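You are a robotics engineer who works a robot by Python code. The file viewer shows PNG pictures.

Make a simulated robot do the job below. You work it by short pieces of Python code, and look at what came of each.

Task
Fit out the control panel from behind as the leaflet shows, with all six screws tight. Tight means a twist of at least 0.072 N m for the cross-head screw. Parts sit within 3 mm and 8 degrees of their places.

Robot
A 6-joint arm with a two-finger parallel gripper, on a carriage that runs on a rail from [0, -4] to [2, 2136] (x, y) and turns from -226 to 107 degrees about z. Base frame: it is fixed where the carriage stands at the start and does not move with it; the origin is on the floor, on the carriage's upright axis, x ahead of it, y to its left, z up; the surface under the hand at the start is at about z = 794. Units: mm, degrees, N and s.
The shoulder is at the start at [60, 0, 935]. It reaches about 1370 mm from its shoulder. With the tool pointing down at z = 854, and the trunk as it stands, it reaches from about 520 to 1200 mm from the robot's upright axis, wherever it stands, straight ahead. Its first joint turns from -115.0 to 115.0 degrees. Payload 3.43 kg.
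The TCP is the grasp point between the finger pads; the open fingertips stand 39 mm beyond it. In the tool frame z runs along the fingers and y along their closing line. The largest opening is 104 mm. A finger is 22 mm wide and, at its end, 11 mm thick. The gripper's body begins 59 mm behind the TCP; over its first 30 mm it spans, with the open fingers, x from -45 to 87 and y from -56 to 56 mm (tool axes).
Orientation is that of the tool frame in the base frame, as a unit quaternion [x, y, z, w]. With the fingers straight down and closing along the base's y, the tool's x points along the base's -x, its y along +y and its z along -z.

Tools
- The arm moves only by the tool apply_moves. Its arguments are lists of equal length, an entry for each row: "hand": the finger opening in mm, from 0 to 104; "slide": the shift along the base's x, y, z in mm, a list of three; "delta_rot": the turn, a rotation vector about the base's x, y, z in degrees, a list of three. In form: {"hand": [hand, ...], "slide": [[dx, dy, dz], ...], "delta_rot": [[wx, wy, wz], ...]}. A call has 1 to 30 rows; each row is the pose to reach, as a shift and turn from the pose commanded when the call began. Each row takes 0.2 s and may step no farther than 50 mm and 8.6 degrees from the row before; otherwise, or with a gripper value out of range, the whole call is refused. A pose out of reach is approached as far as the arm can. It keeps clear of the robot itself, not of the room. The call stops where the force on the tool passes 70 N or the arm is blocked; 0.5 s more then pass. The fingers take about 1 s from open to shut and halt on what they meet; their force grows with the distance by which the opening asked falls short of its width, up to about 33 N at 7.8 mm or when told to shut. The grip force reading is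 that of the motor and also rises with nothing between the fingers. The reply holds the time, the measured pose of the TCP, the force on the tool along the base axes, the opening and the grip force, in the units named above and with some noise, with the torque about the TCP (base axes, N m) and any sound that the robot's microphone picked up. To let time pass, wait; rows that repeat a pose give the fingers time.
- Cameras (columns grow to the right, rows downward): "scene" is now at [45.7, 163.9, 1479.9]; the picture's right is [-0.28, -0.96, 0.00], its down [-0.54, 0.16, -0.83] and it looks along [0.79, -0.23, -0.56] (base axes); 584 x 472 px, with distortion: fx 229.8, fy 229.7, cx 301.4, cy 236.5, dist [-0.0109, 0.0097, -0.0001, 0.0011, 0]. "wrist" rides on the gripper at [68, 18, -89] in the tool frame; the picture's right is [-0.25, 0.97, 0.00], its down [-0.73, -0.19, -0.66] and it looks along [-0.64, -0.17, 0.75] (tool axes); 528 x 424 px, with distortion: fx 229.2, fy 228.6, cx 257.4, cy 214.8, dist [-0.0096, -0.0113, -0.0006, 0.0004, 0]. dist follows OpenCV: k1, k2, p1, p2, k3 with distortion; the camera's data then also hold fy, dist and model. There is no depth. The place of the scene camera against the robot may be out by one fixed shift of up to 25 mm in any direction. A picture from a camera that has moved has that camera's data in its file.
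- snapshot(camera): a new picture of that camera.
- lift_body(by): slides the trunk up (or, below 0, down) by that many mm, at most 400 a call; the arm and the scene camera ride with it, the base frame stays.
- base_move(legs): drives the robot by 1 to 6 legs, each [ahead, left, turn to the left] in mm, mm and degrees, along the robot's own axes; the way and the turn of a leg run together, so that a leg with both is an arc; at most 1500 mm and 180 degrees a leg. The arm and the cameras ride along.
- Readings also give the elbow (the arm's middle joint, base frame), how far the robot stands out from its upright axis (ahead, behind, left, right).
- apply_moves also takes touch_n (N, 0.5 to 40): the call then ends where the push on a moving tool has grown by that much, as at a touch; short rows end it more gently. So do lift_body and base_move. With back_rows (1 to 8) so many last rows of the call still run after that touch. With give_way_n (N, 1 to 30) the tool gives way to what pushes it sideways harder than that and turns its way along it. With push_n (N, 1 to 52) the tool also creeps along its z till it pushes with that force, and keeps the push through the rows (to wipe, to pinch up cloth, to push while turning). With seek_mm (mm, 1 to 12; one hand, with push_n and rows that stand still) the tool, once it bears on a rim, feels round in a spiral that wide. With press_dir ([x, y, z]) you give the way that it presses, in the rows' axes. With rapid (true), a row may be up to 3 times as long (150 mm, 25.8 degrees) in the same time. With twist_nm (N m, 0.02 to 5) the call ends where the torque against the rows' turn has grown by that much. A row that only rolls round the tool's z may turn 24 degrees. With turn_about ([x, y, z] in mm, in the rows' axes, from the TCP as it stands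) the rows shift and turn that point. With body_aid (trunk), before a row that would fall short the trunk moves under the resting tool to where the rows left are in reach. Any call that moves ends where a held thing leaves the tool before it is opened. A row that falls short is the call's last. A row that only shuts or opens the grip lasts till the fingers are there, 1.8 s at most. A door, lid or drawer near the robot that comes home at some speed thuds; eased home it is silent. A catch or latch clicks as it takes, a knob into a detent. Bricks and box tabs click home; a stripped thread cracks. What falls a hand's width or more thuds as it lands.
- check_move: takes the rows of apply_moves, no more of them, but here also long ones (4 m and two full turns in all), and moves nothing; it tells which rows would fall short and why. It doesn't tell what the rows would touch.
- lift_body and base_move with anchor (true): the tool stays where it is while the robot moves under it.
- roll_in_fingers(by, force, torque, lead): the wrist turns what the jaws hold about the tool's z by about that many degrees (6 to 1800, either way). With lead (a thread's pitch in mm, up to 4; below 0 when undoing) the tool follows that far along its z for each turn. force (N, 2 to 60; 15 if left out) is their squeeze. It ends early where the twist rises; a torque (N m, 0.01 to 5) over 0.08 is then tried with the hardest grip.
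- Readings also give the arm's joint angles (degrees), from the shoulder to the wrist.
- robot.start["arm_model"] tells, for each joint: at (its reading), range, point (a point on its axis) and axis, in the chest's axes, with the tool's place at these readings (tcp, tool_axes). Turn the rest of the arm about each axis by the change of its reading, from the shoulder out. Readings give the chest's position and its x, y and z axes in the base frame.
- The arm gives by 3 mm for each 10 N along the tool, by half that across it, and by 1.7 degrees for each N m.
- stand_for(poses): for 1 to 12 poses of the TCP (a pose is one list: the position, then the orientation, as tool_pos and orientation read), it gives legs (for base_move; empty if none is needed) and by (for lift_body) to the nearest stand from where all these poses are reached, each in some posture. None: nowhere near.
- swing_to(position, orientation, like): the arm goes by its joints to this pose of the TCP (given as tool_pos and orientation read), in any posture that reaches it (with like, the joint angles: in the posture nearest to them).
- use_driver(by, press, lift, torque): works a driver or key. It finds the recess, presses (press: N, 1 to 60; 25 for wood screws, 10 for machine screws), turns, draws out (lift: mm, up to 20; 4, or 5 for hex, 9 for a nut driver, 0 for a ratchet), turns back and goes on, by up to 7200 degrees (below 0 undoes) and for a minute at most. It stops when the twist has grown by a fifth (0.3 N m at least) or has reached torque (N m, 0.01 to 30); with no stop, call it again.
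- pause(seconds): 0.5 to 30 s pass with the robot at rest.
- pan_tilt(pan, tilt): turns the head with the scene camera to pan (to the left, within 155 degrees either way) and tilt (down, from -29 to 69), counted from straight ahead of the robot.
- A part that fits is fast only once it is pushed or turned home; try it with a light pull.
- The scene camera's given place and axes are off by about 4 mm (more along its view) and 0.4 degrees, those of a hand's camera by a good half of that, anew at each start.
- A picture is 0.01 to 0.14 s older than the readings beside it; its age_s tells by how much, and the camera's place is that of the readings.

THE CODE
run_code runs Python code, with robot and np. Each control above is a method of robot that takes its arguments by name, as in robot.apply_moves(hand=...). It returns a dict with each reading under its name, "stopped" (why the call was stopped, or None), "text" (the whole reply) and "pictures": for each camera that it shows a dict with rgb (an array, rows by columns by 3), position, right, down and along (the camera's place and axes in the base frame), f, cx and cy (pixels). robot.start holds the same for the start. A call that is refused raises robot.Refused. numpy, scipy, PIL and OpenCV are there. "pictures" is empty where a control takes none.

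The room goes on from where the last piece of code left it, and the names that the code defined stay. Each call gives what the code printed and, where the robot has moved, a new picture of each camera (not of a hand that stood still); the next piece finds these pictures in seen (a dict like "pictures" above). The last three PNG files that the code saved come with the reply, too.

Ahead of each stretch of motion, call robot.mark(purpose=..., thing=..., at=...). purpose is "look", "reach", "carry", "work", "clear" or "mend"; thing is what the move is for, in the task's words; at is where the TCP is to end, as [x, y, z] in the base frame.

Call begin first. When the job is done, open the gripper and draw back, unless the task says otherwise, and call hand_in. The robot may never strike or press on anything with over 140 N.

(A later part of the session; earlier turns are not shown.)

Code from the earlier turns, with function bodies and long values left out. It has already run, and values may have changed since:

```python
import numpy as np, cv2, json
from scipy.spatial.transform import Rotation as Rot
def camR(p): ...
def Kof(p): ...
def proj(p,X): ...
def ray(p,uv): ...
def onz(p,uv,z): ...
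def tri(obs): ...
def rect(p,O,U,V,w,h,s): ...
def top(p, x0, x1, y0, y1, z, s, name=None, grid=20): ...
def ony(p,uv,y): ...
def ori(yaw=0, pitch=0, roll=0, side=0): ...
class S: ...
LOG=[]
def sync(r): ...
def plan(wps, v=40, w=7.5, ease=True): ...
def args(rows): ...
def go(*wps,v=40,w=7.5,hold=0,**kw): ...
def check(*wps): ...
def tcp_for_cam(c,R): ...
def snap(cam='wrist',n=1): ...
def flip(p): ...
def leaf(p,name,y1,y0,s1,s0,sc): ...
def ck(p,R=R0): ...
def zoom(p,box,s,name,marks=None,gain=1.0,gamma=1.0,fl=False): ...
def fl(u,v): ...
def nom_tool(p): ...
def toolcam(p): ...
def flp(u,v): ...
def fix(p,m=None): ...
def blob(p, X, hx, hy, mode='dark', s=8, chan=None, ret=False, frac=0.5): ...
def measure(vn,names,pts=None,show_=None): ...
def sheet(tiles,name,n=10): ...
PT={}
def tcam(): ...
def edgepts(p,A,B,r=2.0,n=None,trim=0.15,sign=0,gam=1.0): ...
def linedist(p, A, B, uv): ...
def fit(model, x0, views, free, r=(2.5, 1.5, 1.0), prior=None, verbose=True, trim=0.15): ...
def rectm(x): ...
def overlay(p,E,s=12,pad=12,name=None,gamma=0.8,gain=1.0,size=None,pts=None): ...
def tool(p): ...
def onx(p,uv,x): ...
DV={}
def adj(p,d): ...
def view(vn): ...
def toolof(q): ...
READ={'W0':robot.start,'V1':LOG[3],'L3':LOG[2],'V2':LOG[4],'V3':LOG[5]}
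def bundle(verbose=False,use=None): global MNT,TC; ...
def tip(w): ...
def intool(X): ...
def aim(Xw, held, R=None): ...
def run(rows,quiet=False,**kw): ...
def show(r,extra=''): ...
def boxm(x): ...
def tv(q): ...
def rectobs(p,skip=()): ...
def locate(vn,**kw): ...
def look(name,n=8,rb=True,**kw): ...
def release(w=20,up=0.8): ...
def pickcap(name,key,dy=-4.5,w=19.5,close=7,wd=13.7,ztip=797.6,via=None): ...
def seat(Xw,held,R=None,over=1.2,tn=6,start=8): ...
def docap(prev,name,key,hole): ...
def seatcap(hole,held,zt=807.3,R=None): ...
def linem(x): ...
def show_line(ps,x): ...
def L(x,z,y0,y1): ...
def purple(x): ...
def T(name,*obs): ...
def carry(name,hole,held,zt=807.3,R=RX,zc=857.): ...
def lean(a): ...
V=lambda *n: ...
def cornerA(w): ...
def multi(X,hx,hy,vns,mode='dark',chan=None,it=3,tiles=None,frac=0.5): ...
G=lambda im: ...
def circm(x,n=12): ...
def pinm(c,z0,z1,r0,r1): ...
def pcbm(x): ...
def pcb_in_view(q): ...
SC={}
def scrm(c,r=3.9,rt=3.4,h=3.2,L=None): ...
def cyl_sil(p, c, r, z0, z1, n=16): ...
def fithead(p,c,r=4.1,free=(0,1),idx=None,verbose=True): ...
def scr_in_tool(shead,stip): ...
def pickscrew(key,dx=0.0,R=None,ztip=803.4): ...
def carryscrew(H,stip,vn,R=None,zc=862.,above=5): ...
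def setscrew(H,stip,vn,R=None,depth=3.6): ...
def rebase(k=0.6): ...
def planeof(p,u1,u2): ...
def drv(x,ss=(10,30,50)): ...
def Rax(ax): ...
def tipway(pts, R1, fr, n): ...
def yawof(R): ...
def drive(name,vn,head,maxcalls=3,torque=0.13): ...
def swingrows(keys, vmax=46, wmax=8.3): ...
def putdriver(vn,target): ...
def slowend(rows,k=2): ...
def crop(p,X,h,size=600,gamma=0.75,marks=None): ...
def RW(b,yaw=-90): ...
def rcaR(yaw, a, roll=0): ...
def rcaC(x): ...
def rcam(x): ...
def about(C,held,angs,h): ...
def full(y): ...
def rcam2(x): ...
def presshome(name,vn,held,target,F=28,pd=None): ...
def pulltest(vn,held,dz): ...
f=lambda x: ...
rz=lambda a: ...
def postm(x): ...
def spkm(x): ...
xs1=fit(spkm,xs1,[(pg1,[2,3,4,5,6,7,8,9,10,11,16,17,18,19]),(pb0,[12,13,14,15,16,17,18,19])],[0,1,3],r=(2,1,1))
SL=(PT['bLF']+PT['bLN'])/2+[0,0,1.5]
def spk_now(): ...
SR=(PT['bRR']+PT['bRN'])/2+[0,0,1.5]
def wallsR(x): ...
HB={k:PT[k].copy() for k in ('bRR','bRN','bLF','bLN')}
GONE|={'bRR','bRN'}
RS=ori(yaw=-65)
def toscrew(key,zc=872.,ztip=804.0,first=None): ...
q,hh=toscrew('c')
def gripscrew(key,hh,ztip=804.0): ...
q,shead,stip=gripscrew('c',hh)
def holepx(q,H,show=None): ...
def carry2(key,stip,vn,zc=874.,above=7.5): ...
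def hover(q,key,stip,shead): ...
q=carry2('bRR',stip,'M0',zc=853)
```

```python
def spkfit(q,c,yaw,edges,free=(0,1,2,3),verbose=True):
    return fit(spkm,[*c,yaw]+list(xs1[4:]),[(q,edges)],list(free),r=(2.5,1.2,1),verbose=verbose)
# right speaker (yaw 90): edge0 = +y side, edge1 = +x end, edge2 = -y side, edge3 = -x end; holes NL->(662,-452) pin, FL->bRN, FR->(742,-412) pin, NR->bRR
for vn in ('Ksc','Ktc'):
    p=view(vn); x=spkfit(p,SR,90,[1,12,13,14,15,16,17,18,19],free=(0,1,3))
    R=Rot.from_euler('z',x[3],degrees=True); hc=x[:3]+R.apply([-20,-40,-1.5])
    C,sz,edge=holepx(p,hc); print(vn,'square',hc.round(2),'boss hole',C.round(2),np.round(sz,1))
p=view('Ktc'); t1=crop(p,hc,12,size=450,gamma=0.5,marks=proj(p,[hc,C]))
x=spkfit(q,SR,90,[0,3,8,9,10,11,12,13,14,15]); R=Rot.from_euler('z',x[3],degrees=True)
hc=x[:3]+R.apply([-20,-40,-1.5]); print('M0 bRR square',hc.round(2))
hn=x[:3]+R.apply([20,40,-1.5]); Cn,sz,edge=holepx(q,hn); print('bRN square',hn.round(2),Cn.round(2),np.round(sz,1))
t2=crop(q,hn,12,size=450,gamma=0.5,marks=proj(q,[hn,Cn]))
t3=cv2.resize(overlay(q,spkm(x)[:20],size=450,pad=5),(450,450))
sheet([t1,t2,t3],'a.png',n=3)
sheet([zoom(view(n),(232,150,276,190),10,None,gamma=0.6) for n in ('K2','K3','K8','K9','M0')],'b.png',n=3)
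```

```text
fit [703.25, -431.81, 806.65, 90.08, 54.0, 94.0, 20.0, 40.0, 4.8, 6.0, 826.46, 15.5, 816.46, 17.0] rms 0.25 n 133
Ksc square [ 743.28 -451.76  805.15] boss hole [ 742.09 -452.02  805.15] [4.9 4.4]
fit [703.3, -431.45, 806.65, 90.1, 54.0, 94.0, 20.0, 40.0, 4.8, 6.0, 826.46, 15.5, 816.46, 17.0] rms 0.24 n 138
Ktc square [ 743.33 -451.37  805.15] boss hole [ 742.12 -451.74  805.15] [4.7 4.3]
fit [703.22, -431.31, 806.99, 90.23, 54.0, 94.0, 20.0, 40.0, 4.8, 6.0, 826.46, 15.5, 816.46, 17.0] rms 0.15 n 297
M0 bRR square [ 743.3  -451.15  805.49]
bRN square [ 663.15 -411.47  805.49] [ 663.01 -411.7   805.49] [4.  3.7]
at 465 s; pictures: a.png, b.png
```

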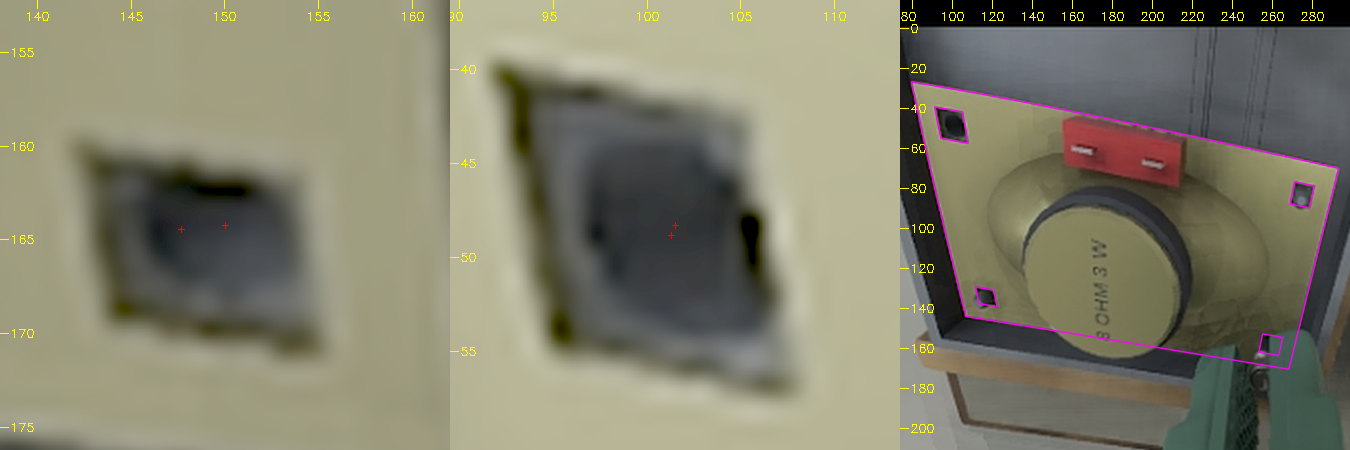

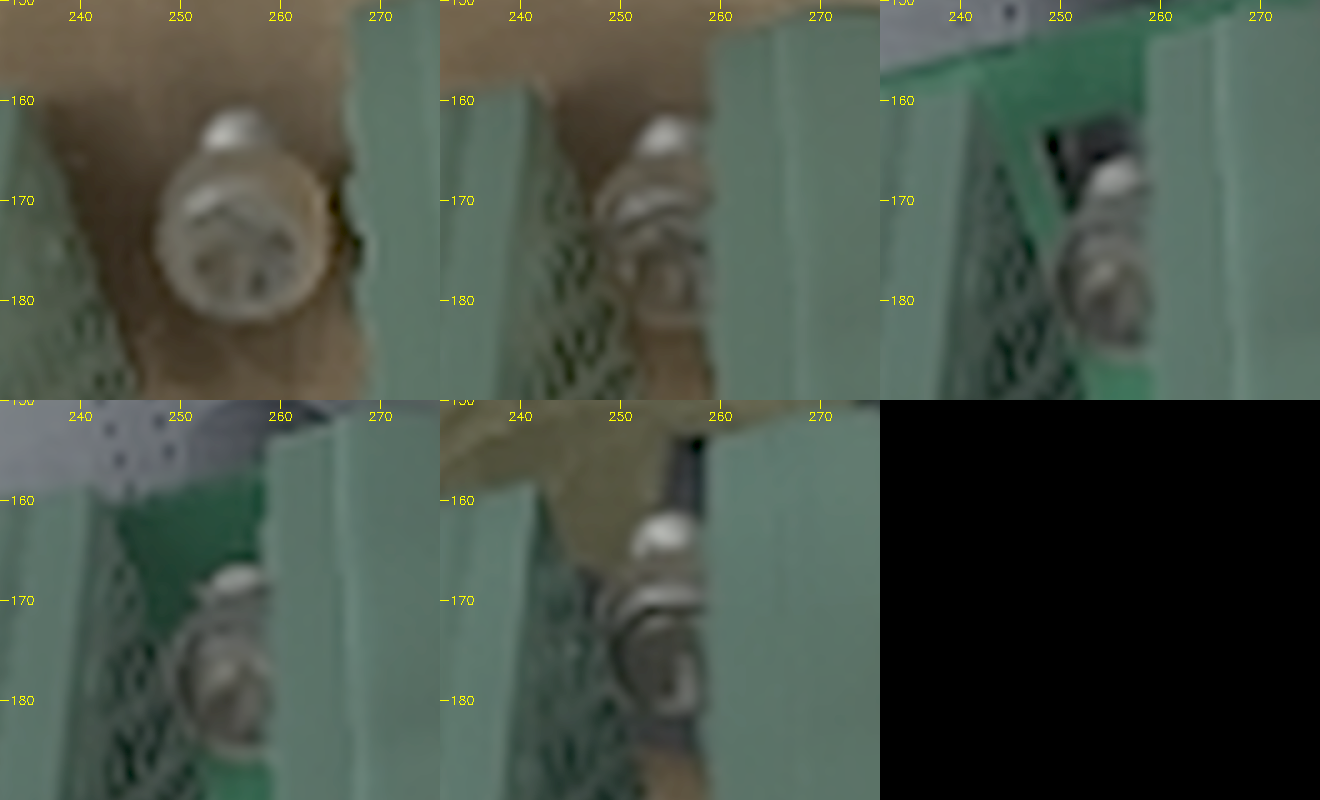

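```python
SPK={'R':(SR,90,{'bRR':(-20,-40),'bRN':(20,40)}),'L':(SL,-90,{'bLF':(20,40),'bLN':(-20,-40)})}
def target(q,key,edges,zfree=True):
    c,yaw,hs=SPK[key[1]]
    x=spkfit(q,c,yaw,edges,free=(0,1,2,3) if zfree else (0,1,3)); R=Rot.from_euler('z',x[3],degrees=True)
    return x[:3]+R.apply([*hs[key],-1.5]),x
def insert(q,key,edges,stip,vn,depth=2.6,zfree=True):
    H,x=target(q,key,edges,zfree); t=S.t+S.Rm.apply(stip); d=H-t; print('to go',d.round(2))
    e=S.p+d
    r=go((e+[0,0,2.8],S.R,None,2.5),(e+[0,0,-depth],S.R,None,1.2),touch_n=2.5)
    q=look(vn,rb=False); H,x=target(q,key,edges,zfree); t=S.t+S.Rm.apply(stip); print('tip - hole',(t-H).round(2))
    zoom(q,(232,145,276,190),16,'a.png',gamma=0.6,marks=proj(q,[H])); return q,t-H
stip=np.array([-0.18,-0.5,32.2])
EDG={'bRR':[0,3,8,9,10,11,12,13,14,15]}
q,err=insert(q,'bRR',EDG['bRR'],stip,'M1')
```

```text
fit [703.22, -431.31, 806.99, 90.23, 54.0, 94.0, 20.0, 40.0, 4.8, 6.0, 826.46, 15.5, 816.46, 17.0] rms 0.15 n 297
to go [ 2.29  1.62 -6.71]
 t 466.8 pos [745.1, -448.9, 836.0] cmd [ 743.9 -451.   835.8] F [0.7, -0.2, 0.3] M [-0.06, -0.01, 0.02] w 8.7 gf 33.1
    stopped in row 7: the force on the tool changed by as much as was asked; the commanded pose now lies on the row's line, as far along as the tool got
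[] M1 feat [] rms None tool [ 744.43 -449.88  835.85] off [0.56 1.08 0.  ] rot off [-0.12  0.1   0.26]
fit [703.06, -431.26, 806.11, 89.64, 54.0, 94.0, 20.0, 40.0, 4.8, 6.0, 826.46, 15.5, 816.46, 17.0] rms 0.3 n 264
tip - hole [ 1.07  1.2  -0.96]
at 467 s; pictures: scene, wrist, a.png
```

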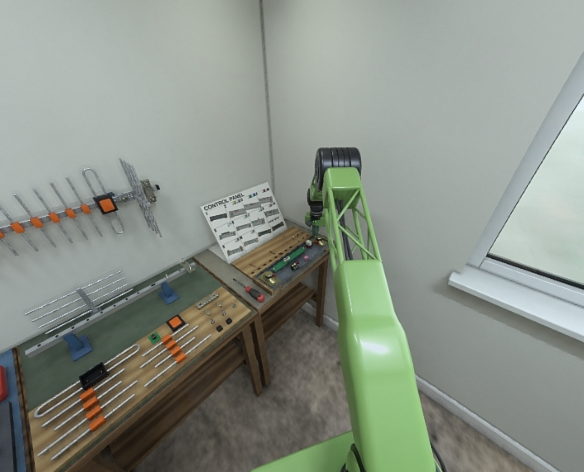

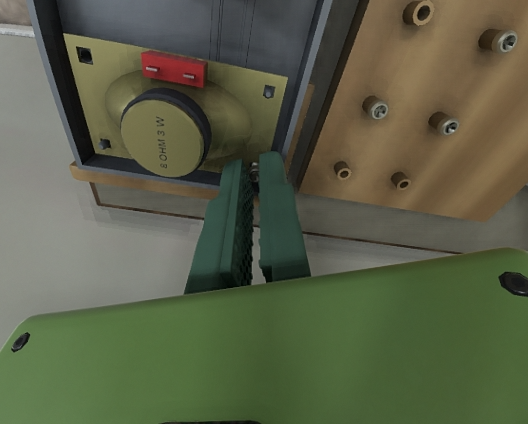

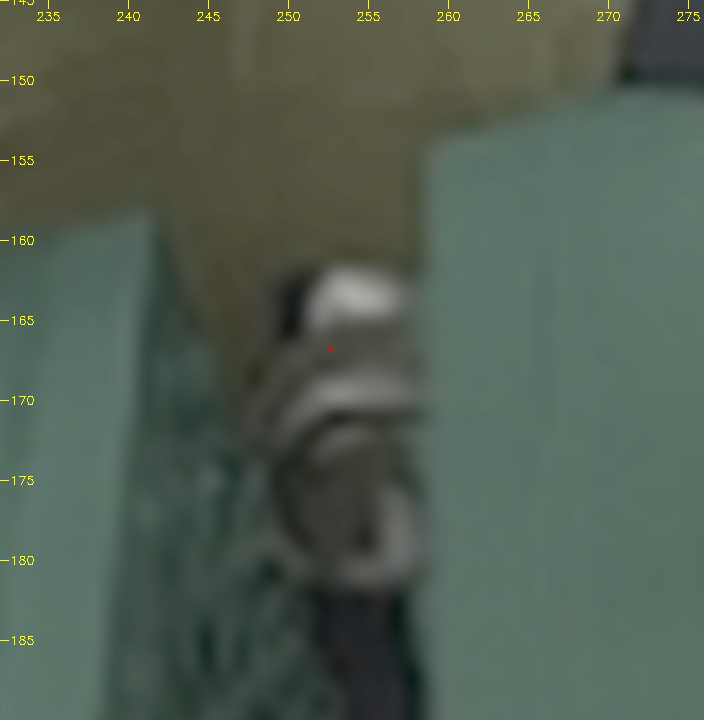

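```python
def spkfit(q,c,yaw,edges,free=(0,1,2,3),verbose=True):
    holes=[i for i in edges if i>=4]
    x=fit(spkm,[*c,yaw]+list(xs1[4:]),[(q,holes)],[0,1],r=(3,2,1.2),verbose=False)
    return fit(spkm,x,[(q,edges)],list(free),r=(1.0,0.8,0.8),verbose=verbose)
for vn in ('M0','M1'):
    p=view(vn); t_,R_=toolof(p)
    for ed in (EDG['bRR'],EDG['bRR'][2:],EDG['bRR']+[4,5,6,7]):
        H,x=target(p,'bRR',ed); print('   ',vn,(t_+R_.apply(stip)-H).round(2))
overlay(q,spkm(x)[:20],size=1100,pad=5,name='a.png');
```

```text
fit [703.22, -431.31, 806.99, 90.24, 54.0, 94.0, 20.0, 40.0, 4.8, 6.0, 826.46, 15.5, 816.46, 17.0] rms 0.14 n 299
    M0 [-2.3  -1.63  6.72]
fit [703.22, -431.38, 806.85, 90.21, 54.0, 94.0, 20.0, 40.0, 4.8, 6.0, 826.46, 15.5, 816.46, 17.0] rms 0.15 n 63
    M0 [-2.28 -1.53  6.85]
fit [703.23, -431.3, 806.99, 90.24, 54.0, 94.0, 20.0, 40.0, 4.8, 6.0, 826.46, 15.5, 816.46, 17.0] rms 0.14 n 315
    M0 [-2.3  -1.63  6.71]
fit [703.29, -430.8, 806.37, 90.22, 54.0, 94.0, 20.0, 40.0, 4.8, 6.0, 826.46, 15.5, 816.46, 17.0] rms 0.15 n 315
    M1 [ 0.64  0.34 -1.22]
fit [703.26, -430.91, 806.26, 90.16, 54.0, 94.0, 20.0, 40.0, 4.8, 6.0, 826.46, 15.5, 816.46, 17.0] rms 0.16 n 71
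    M1 [ 0.68  0.48 -1.1 ]
fit [703.29, -430.8, 806.37, 90.21, 54.0, 94.0, 20.0, 40.0, 4.8, 6.0, 826.46, 15.5, 816.46, 17.0] rms 0.15 n 337
    M1 [ 0.64  0.34 -1.21]
at 467 s; pictures: a.png
```

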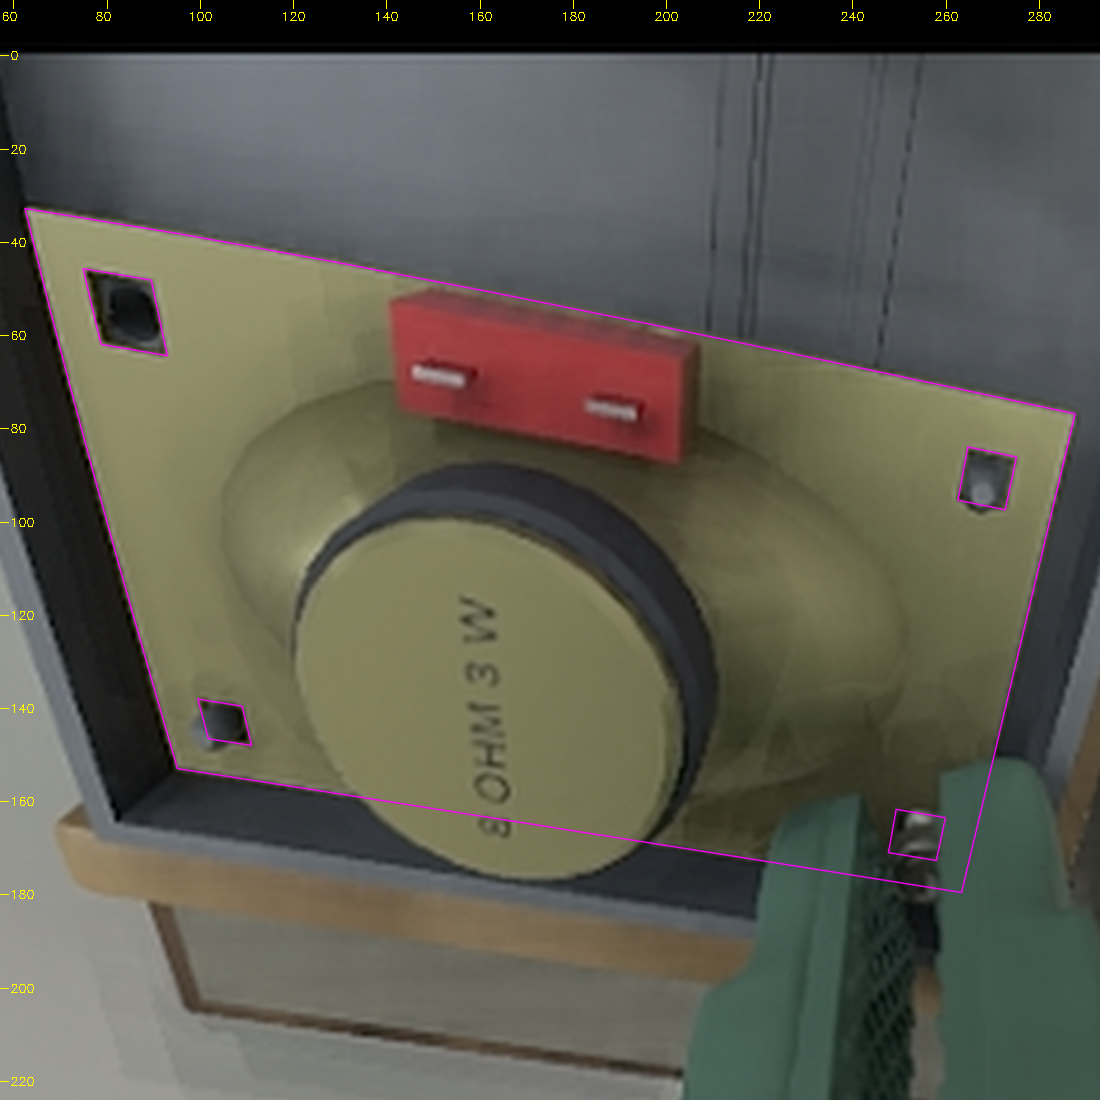

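```python
r=go((S.p+[-0.6,-0.35,0.2],S.R,None,2),(S.p+[-0.6,-0.35,-1.7],S.R,None,1),touch_n=2.5)
q=look('M2',rb=False); H,x=target(q,'bRR',EDG['bRR']); t=S.t+S.Rm.apply(stip); print('tip - hole',(t-H).round(2))
zoom(q,(232,145,276,190),16,'a.png',gamma=0.6,marks=proj(q,[H]));
```

```text
t 468.0 pos [743.6, -450.3, 835.1] cmd [ 743.3 -451.3  835.1] F [-0.9, -0.7, 1.1] M [-0.03, 0.04, 0.0] w 8.7 gf 32.8
    stopped in row 3: the force on the tool changed by as much as was asked; the commanded pose now lies on the row's line, as far along as the tool got
[] M2 feat [] rms None tool [ 743.76 -451.45  836.25] off [ 0.49 -0.14  1.15] rot off [-0.22  0.05  0.28]
fit [703.65, -431.7, 806.8, 90.22, 54.0, 94.0, 20.0, 40.0, 4.8, 6.0, 826.46, 15.5, 816.46, 17.0] rms 0.14 n 315
tip - hole [-0.37 -0.39 -1.25]
at 468 s; pictures: scene, wrist, a.png
```

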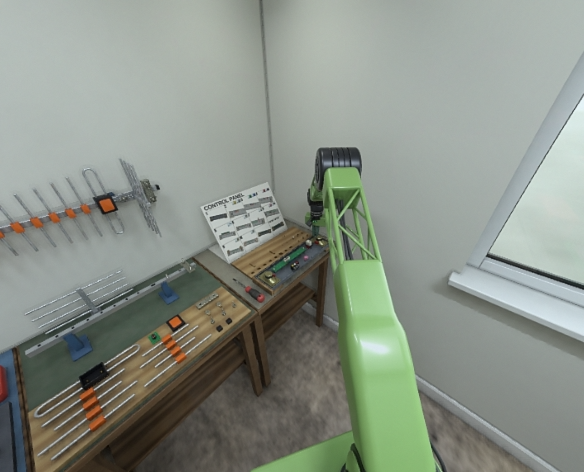

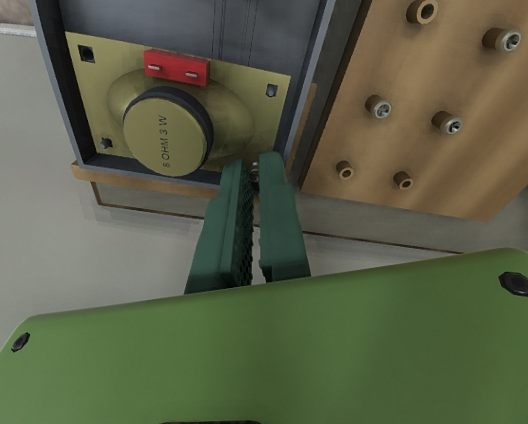

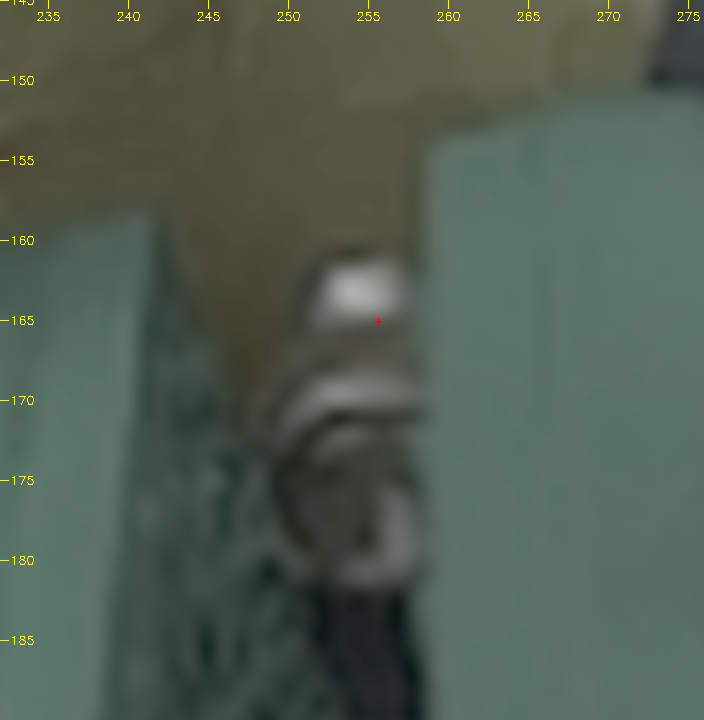

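```python
def reloc(vn,side,edges,setS=False):
    c,yaw,hs=SPK[side]; p=view(vn)
    x=spkfit(p,c,yaw,edges,verbose=False); d=c-x[:3]
    DV[vn]=DV[vn]+np.r_[d,0,0,0]; p=view(vn); t,R=toolof(p)
    print(vn,'shift',d.round(2),'yaw',round(x[3],2),'tool',t.round(2))
    if setS: S.t,S.Rm=t,R
    return p
for vn in ('Ksc','Ktc'):
    p=reloc(vn,'R',[0,1,12,13,14,15,16,17,18,19]); h=fithead(p,SC['c'],r=4.5); t,R=toolof(p); print(R.inv().apply(h[:3]-t).round(2))
for vn in ('M0','M1','M2'):
    p=reloc(vn,'R',EDG['bRR'])
    for k in 'bde': fithead(p,SC[k],r=4.5)
for vn in ('K6','K7','K9','K10'):
    if vn in READ: print(vn,toolof(view(vn))[0].round(2))
```

```text
Ksc shift [-0.83 -0.27 -0.7 ] yaw 90.22 tool [ 797.28 -448.83  834.72]
fit [797.07, -447.73, 806.9, 4.5] rms 0.24 n 38
[ 0.89  0.2  27.83]
Ktc shift [-0.91 -0.73 -0.73] yaw 90.14 tool [ 797.9  -447.48  825.77]
fit [797.06, -447.75, 806.9, 4.5] rms 0.24 n 45
[ 0.18 -0.83 18.87]
M0 shift [-0.56 -0.58 -0.34] yaw 90.24 tool [ 740.87 -452.91  844.06]
fit [798.38, -410.61, 806.9, 4.5] rms 0.42 n 31
fit [836.49, -372.31, 806.9, 4.5] rms 0.31 n 41
fit [836.42, -409.86, 806.9, 4.5] rms 0.4 n 36
M1 shift [-0.63 -1.08  0.28] yaw 90.22 tool [ 743.81 -450.96  836.13]
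fit [798.17, -410.63, 806.9, 4.5] rms 0.4 n 24
fit [836.28, -372.16, 806.9, 4.5] rms 0.46 n 38
fit [836.21, -409.96, 806.9, 4.5] rms 0.28 n 32
M2 shift [-0.99 -0.19 -0.15] yaw 90.22 tool [ 742.77 -451.63  836.09]
fit [798.42, -410.6, 806.9, 4.5] rms 0.39 n 28
fit [836.35, -372.3, 806.9, 4.5] rms 0.29 n 43
fit [836.48, -410.11, 806.9, 4.5] rms 0.31 n 36
K6 [ 722.43 -321.44  841.88]
K7 [ 722.32 -320.98  854.39]
K9 [ 721.74 -109.5   843.55]
K10 [ 722.7  -110.22  840.61]
at 468 s; pictures: none, as the robot has not moved
```

```python
def circfit(views,c,r,z,free=(0,1),half=True):
    # far-from-camera arcs only
    obs=[]
    for p in views:
        a0=np.arctan2(c[1]-p['position'][1],c[0]-p['position'][0]); idx=[i for i in range(16) if np.cos((i+.5)*np.pi/8-a0)>(-0.1 if half else -2)]
        obs.append((p,idx))
    return fit(lambda x:circm(x,16),[c[0],c[1],z,r],obs,list(free),r=(1.2,0.8,0.8),trim=0.05)
tiles=[]
for vn,key in (('M0','bRN'),('M1','bRN'),('M2','bRN'),('Ksc','bRR'),('Ktc','bRR'),('R5','bRN')):
    if vn=='R5': reloc(vn,'R',[0,8,9,10,11,12,13,14,15])
    p=view(vn); H=HB[key]
    im=top(p,H[0]-5,H[0]+5,H[1]-5,H[1]+5,805.15,40,None,grid=0)
    im=np.clip(255*(im/255.*2.2)**0.8,0,255).astype(np.uint8).copy()
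    cv2.circle(im,(200,200),int(2.19*40),(255,0,255),1); cv2.putText(im,vn+' '+key,(4,16),0,0.6,(0,0,255),1); tiles.append(im)
for vn,key in (('S3','bRR'),('S3','bRN'),('J6','bLF')):
    p=view(vn); H=HB[key]
    im=top(p,H[0]-5,H[0]+5,H[1]-5,H[1]+5,805.15,40,None,grid=0)
    im=np.clip(255*(im/255.*1.5)**0.8,0,255).astype(np.uint8).copy()
    cv2.circle(im,(200,200),int(2.19*40),(255,0,255),1); cv2.putText(im,vn+' '+key,(4,16),0,0.6,(0,0,255),1); tiles.append(im)
sheet(tiles,'a.png',n=3)
```

```text
R5 shift [-0.64 -1.07  0.1 ] yaw 90.15 tool [ 702.43 -431.63  850.13]
at 468 s; pictures: a.png
```

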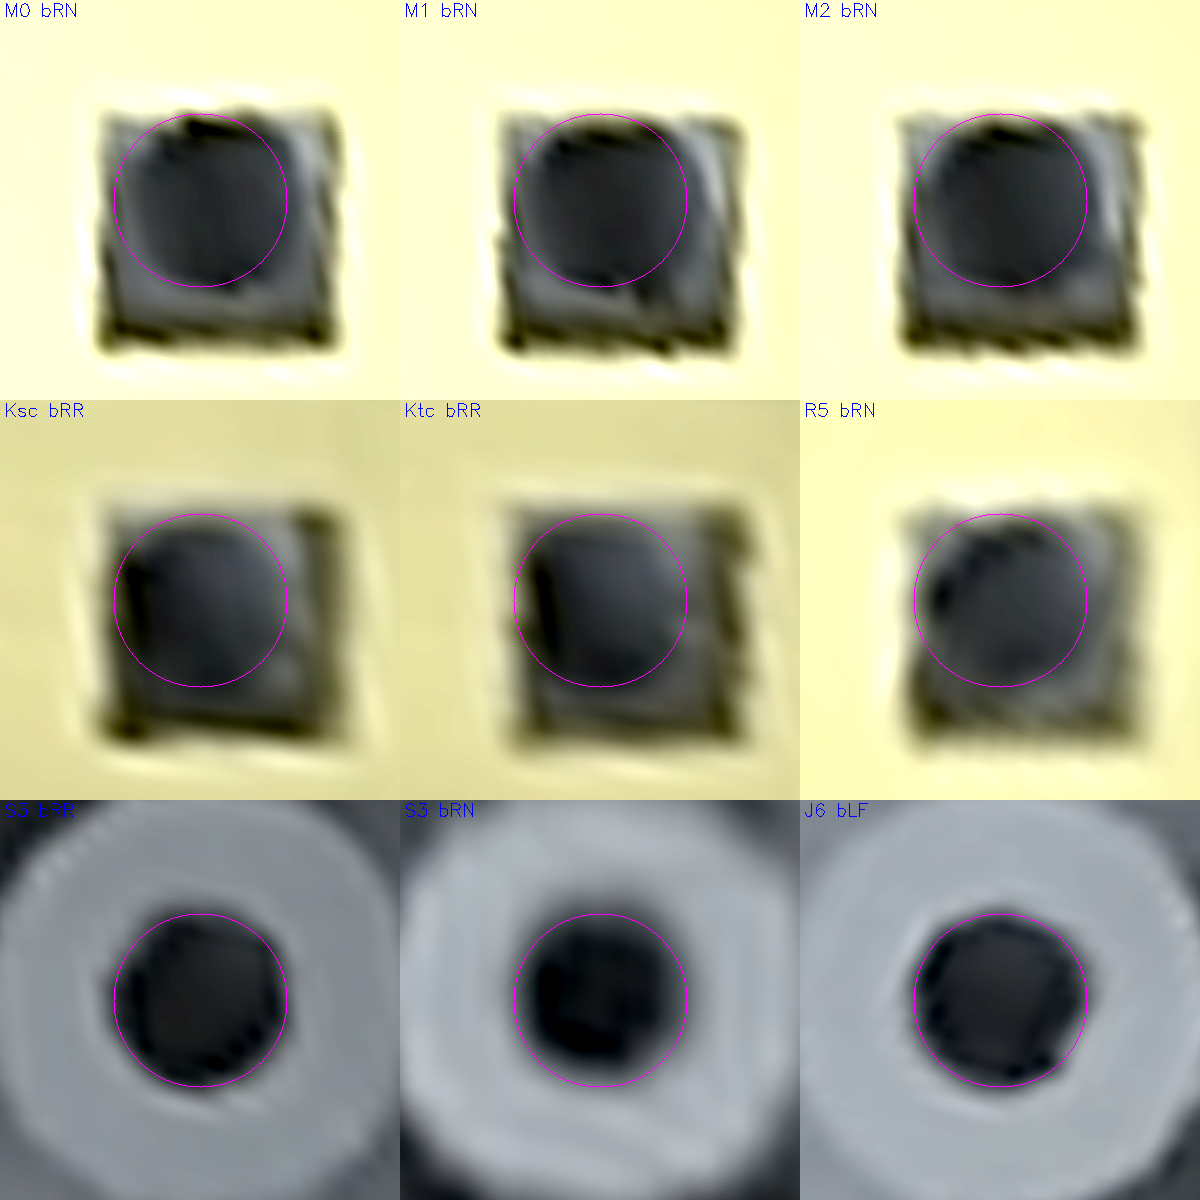

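```python
stip=np.array([0.2,-0.4,31.47])
def tiperr(vn,key,stip):
    q=look(vn,rb=False); q=reloc(vn,key[1],EDG[key],setS=True); t=S.t+S.Rm.apply(stip); err=t-HB[key]; print('tip - hole',err.round(2))
    zoom(q,(232,145,276,190),16,'a.png',gamma=0.6,marks=proj(q,[HB[key]])); return q,err
t,R=toolof(view('M2')); err=t+R.apply(stip)-HB['bRR']; print(err.round(2))
d=-err*[1,1,0]
r=go((S.p+d*0.5+[0,0,-0.3],S.R,None,2),(S.p+d+[0,0,-0.5],S.R,None,2),(S.p+d+[0,0,-2.2],S.R,None,0.9),touch_n=4)
q,err=tiperr('M3','bRR',stip)
```

```text
[-0.37  0.16 -0.54]
 t 469.3 pos [743.8, -450.5, 835.2] cmd [ 743.6 -451.5  834. ] F [-0.7, 0.8, 0.5] M [0.0, 0.02, -0.02] w 8.7 gf 33.1
    stopped in row 4: the force on the tool changed by as much as was asked; the commanded pose now lies on the row's line, as far along as the tool got
[] M3 feat [] rms None tool [ 743.84 -451.67  836.35] off [ 0.2  -0.2   2.31] rot off [-0.24  0.13  0.28]
M3 shift [-0.81 -0.17 -0.23] yaw 90.24 tool [ 743.03 -451.84  836.12]
tip - hole [-0.16 -0.06 -0.51]
at 469 s; pictures: scene, wrist, a.png
```

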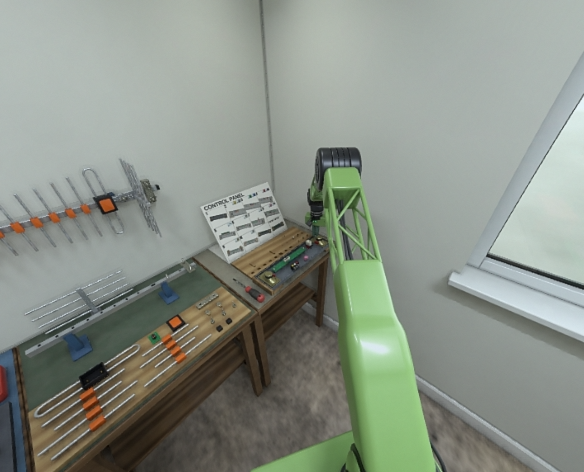

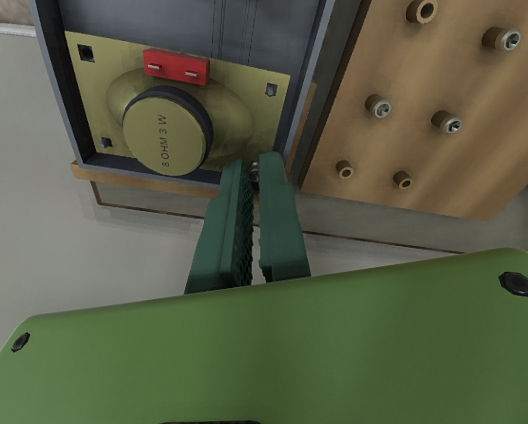

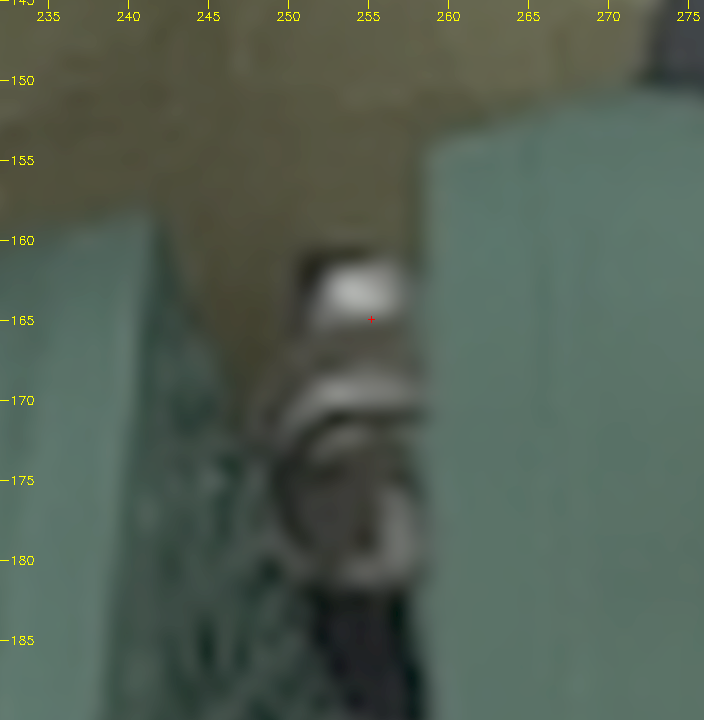

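```python
rs=[robot.snapshot(camera='wrist') for i in range(3)]
print([k for k in rs[0] if k!='pictures']); print(rs[0]['text'][:600])
for r_ in LOG[-6:]: print(r_['t'],r_['wrist_force'],r_['moment'],r_['tool_pos'])
zoom(q,(190,110,320,230),8,'a.png',gamma=0.6);
```

```text
['stopped', 'text', 'taken']
taken
462.4 [0.1, 0.6, 0.1] [-0.07, 0.0, -0.06] [798.5, -446.7, 826.8]
463.1 [-0.8, -0.2, 1.2] [-0.03, -0.03, -0.01] [798.5, -447.1, 826.6]
464.7 [-0.6, -0.8, -0.5] [0.0, -0.03, 0.0] [742.4, -452.9, 844.9]
466.8 [0.7, -0.2, 0.3] [-0.06, -0.01, 0.02] [745.1, -448.9, 836.0]
468.0 [-0.9, -0.7, 1.1] [-0.03, 0.04, 0.0] [743.6, -450.3, 835.1]
469.3 [-0.7, 0.8, 0.5] [0.0, 0.02, -0.02] [743.8, -450.5, 835.2]
at 469 s; pictures: a.png
```

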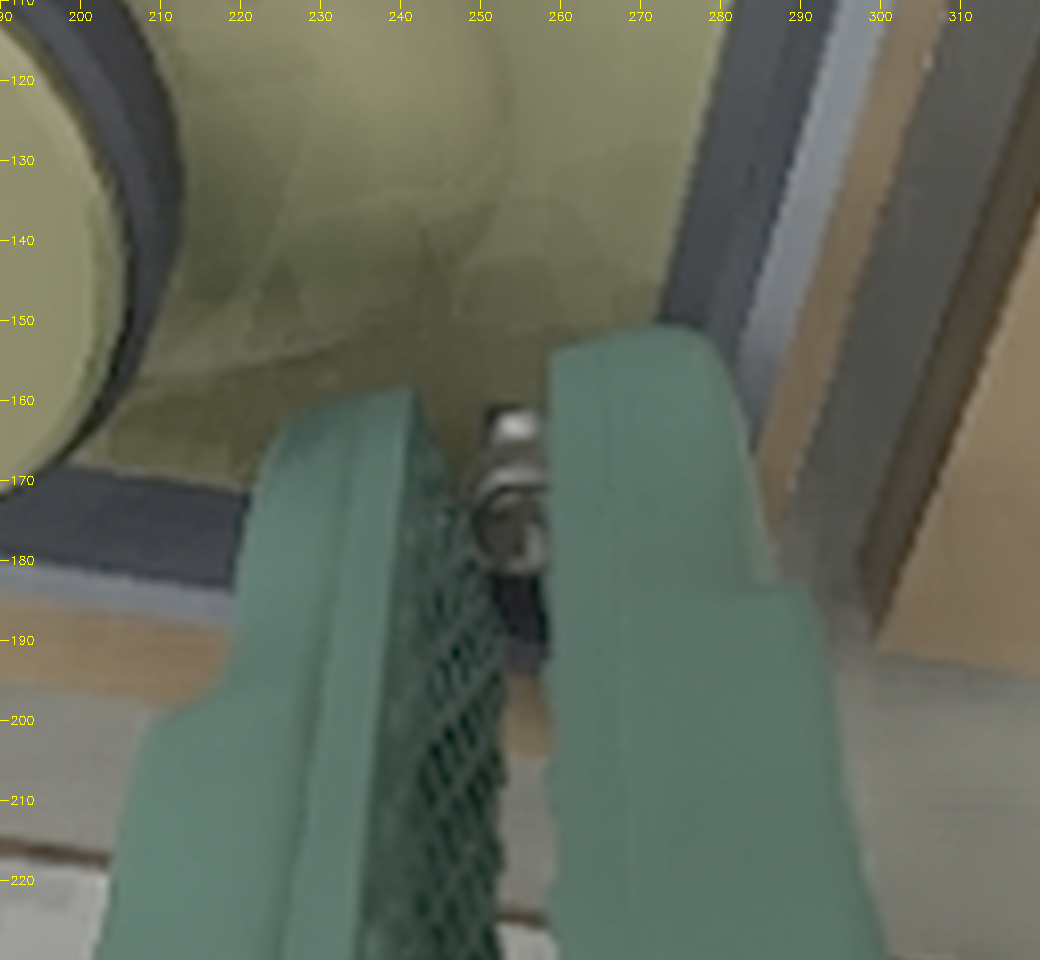

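```python
r=go((S.p+[0,0,-2.4],S.R,None,1.2),hold=1)
M=[r['moment']];F=[r['wrist_force']]
for i in range(5):
    r=robot.pause(seconds=0.5); M.append(r['moment']); F.append(r['wrist_force'])
S.last=r
print(np.array(M),np.mean(M,0).round(3),np.mean(F,0).round(2),r['tool_pos'])
q,err=tiperr('M4','bRR',stip)
```

```text
t 470.1 pos [741.7, -451.7, 833.2] cmd [ 743.6 -451.5  831.6] F [-2.3, -2.7, 0.3] M [0.0, 0.06, -0.01] w 8.7 gf 32.7
[[ 0.    0.06 -0.01]
 [-0.02  0.07 -0.04]
 [ 0.01  0.08 -0.01]
 [-0.01  0.04  0.  ]
 [-0.03  0.04 -0.01]
 [-0.01  0.06 -0.02]] [-0.01   0.058 -0.015] [-2.97 -2.32  0.28] [741.7, -451.7, 833.2]
[] M4 feat [] rms None tool [ 742.62 -452.3   833.86] off [-1.03 -0.83  2.22] rot off [-0.18  0.16  0.29]
M4 shift [-0.52  0.1  -0.69] yaw 90.24 tool [ 742.09 -452.2   833.17]
tip - hole [-1.11 -0.39 -3.46]
at 473 s; pictures: scene, wrist, a.png
```

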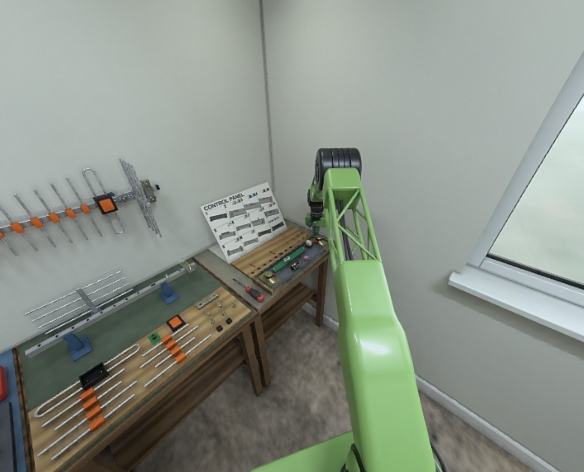

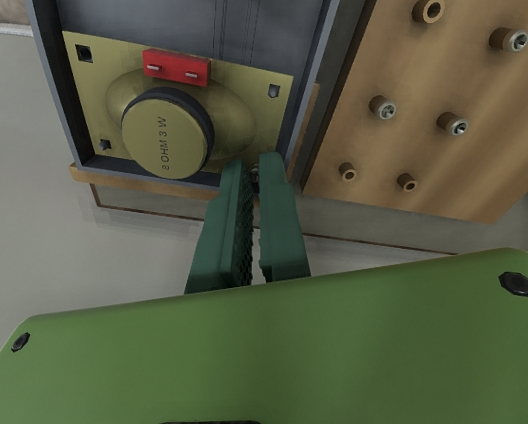

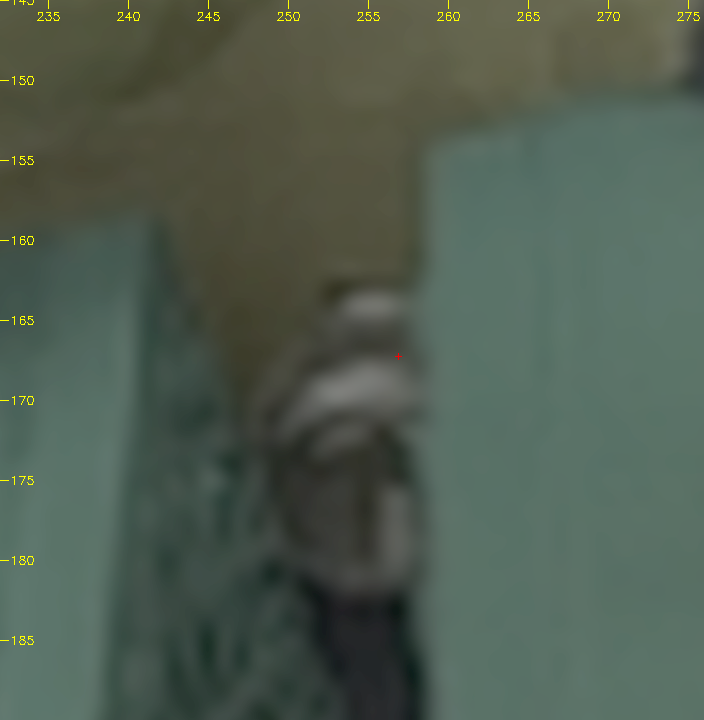

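```python
print(S.t+S.Rm.apply([0.2,0,31.47])-HB['bRR'])
S.p=S.t+[0.45,0.35,0]
def letgo(up=0.9,lat=(0,0)):
    robot.mark(purpose='clear',thing='screw',at=[float(x) for x in S.p+[0,0,14]])
    p=S.p+[lat[0],lat[1],0]
    go((p+[0,0,up],None,13.5),quiet=True)
    return go((p+[0,0,up+6],None,13.5,6),(p+[0,0,18],None,16,12),quiet=True)
letgo(1.1,(-0.45,-0.35))
q,hh=toscrew('b',zc=853)
q=reloc('Ksb','R',[0,1,12,13,14,15],setS=True); h=fithead(q,SC['b'],r=4.5); hh=intool(h[:3]); print(hh)
hs=fithead(q,[742.3,-452,813.7],r=4.5)
sheet([crop(q,hs[:3],22,size=500,marks=proj(q,[hs[:3]])),crop(q,h[:3],22,size=500,marks=proj(q,[h[:3]]))],'a.png',n=2)
```

```text
[-0.74448188 -0.216322   -3.46328653]
[] Ksb feat ['t3'] rms 0.0 tool [ 800.29 -410.07  836.43] off [ 2.59 -0.07  1.4 ] rot off [-0.26  0.19  0.35]
fit [798.38, -409.89, 806.9, 4.5] rms 0.32 n 31
head in tool [ 1.06 -1.51 29.54]
Ksb shift [-2.23 -0.93 -2.17] yaw 90.36 tool [ 798.06 -411.    834.26]
fit [797.32, -411.17, 806.9, 4.5] rms 0.47 n 29
[ 0.2373005  -0.60697105 27.36683161]
fit [742.23, -451.13, 813.7, 4.5] rms 0.41 n 46
at 475 s; pictures: scene, wrist, a.png
```

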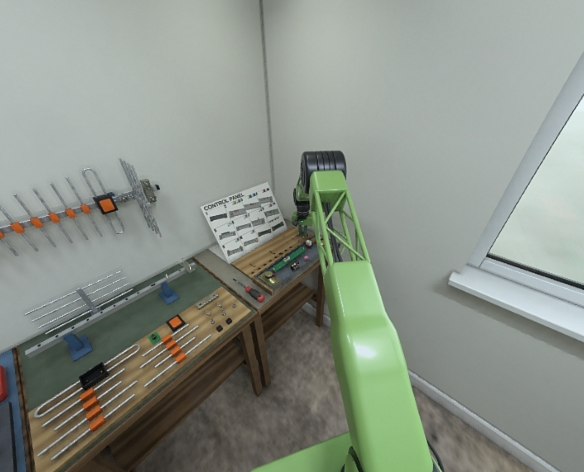

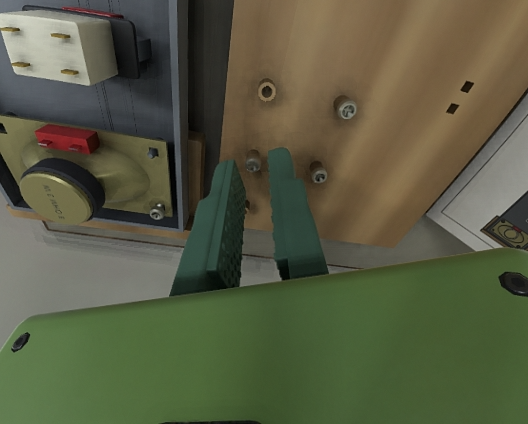

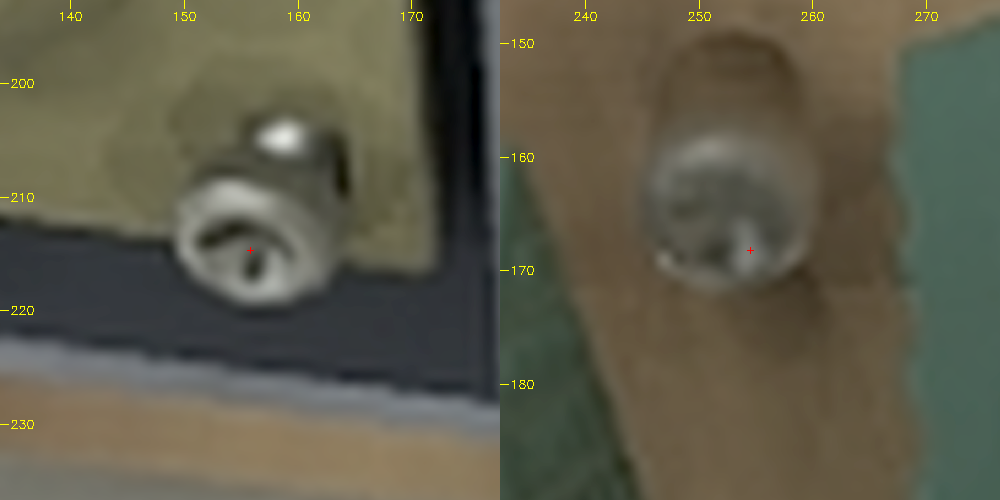

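```python
print(READ['Ksb']['tool_pos'],S.p)
# posts as landmarks, measured in the speaker-located views
tl=[]
PA=multi([797.6,-372,803.5],4.2,4.2,['M0','M1','M2','M3','M4','J0','R3'],tiles=tl)
PC=multi([797.6,-448,803.5],4.2,4.2,['M0','M1','M2','M3','M4'],tiles=tl)
PF=multi([837.5,-448,803.5],4.2,4.2,['M0','M4','Ksc','Ktc','J0','J1','J3'],tiles=tl)
sheet(tl,'b.png',n=10)
for vn in ('M0','M2','M4','Ksc','Ktc','J0','J1','J3','R3','R5','S3','S0','Ksb'):
    p=view(vn); o=[]
    for X in ([797.6,-372,803.5],[797.6,-448,803.5],[837.5,-448,803.5]):
        try:
            for k in range(2): C,sz,edge=blob(p,X,4.2,4.2); X=C
            o.append((C[:2].round(2).tolist(),np.round(sz,1).tolist()))
        except Exception: o.append(None)
    print(vn,o)
x=spkfit(q,SR,90,[0,1,12,13,14,15]); overlay(q,spkm(x)[:20],size=900,pad=5,name='a.png');
```

```text
[800.4, -409.5, 836.2] [ 799.2563535  -410.04142803  835.87431841]
[ 797.24 -372.19  802.39] size [4.2 4.2] n 6 err 0.7
[ 796.07 -447.29  804.47] size [4.2 4.2] n 5 err 0.3
[ 837.38 -448.32  802.18] size [4.3 4.3] n 7 err 0.9
M0 [([796.72, -372.34], [4.2, 4.1]), ([796.77, -447.69], [4.2, 4.1]), ([836.46, -447.64], [4.1, 4.3])]
M2 [([796.64, -372.43], [4.2, 4.2]), ([796.64, -447.84], [4.2, 4.2]), ([836.33, -447.82], [4.2, 4.1])]
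M4 [([796.58, -372.39], [4.2, 4.2]), ([796.53, -447.79], [4.4, 4.3]), ([836.28, -447.73], [4.2, 4.1])]
Ksc [([797.63, -371.98], [8.4, 8.4]), ([797.18, -449.27], [4.5, 4.8]), ([836.56, -447.64], [4.2, 4.2])]
Ktc [([797.63, -371.98], [8.4, 8.4]), ([797.29, -449.6], [4.6, 5.0]), ([836.52, -447.64], [4.3, 4.1])]
J0 [([797.84, -372.11], [4.0, 4.1]), ([795.65, -448.02], [4.0, 4.8]), ([837.74, -448.03], [4.3, 4.2])]
J1 [([797.63, -371.98], [8.4, 8.4]), ([795.68, -449.25], [4.7, 4.3]), ([837.82, -447.72], [4.2, 4.3])]
J3 [([797.63, -371.98], [8.4, 8.4]), ([795.73, -449.11], [4.7, 4.2]), ([837.48, -447.65], [4.2, 4.3])]
R3 [([797.63, -371.98], [8.4, 8.4]), ([799.26, -449.55], [4.7, 4.7]), ([837.11, -447.57], [4.2, 4.2])]
R5 [([797.63, -371.98], [8.4, 8.4]), ([798.81, -449.77], [4.8, 4.8]), ([836.39, -447.69], [4.3, 4.1])]
S3 [([799.99, -372.5], [6.4, 8.3]), ([797.63, -447.98], [8.4, 8.4]), ([837.53, -447.98], [8.4, 8.4])]
S0 [([798.62, -371.61], [1.7, 5.7]), ([798.62, -444.8], [7.8, 6.1]), ([837.51, -447.57], [3.6, 3.4])]
Ksb [([795.83, -372.57], [4.1, 4.2]), ([794.29, -448.02], [6.0, 8.3]), ([837.8, -448.85], [4.0, 5.3])]
fit [702.65, -431.9, 806.62, 90.36, 54.0, 94.0, 20.0, 40.0, 4.8, 6.0, 826.46, 15.5, 816.46, 17.0] rms 0.25 n 161
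at 475 s; pictures: b.png, a.png
```

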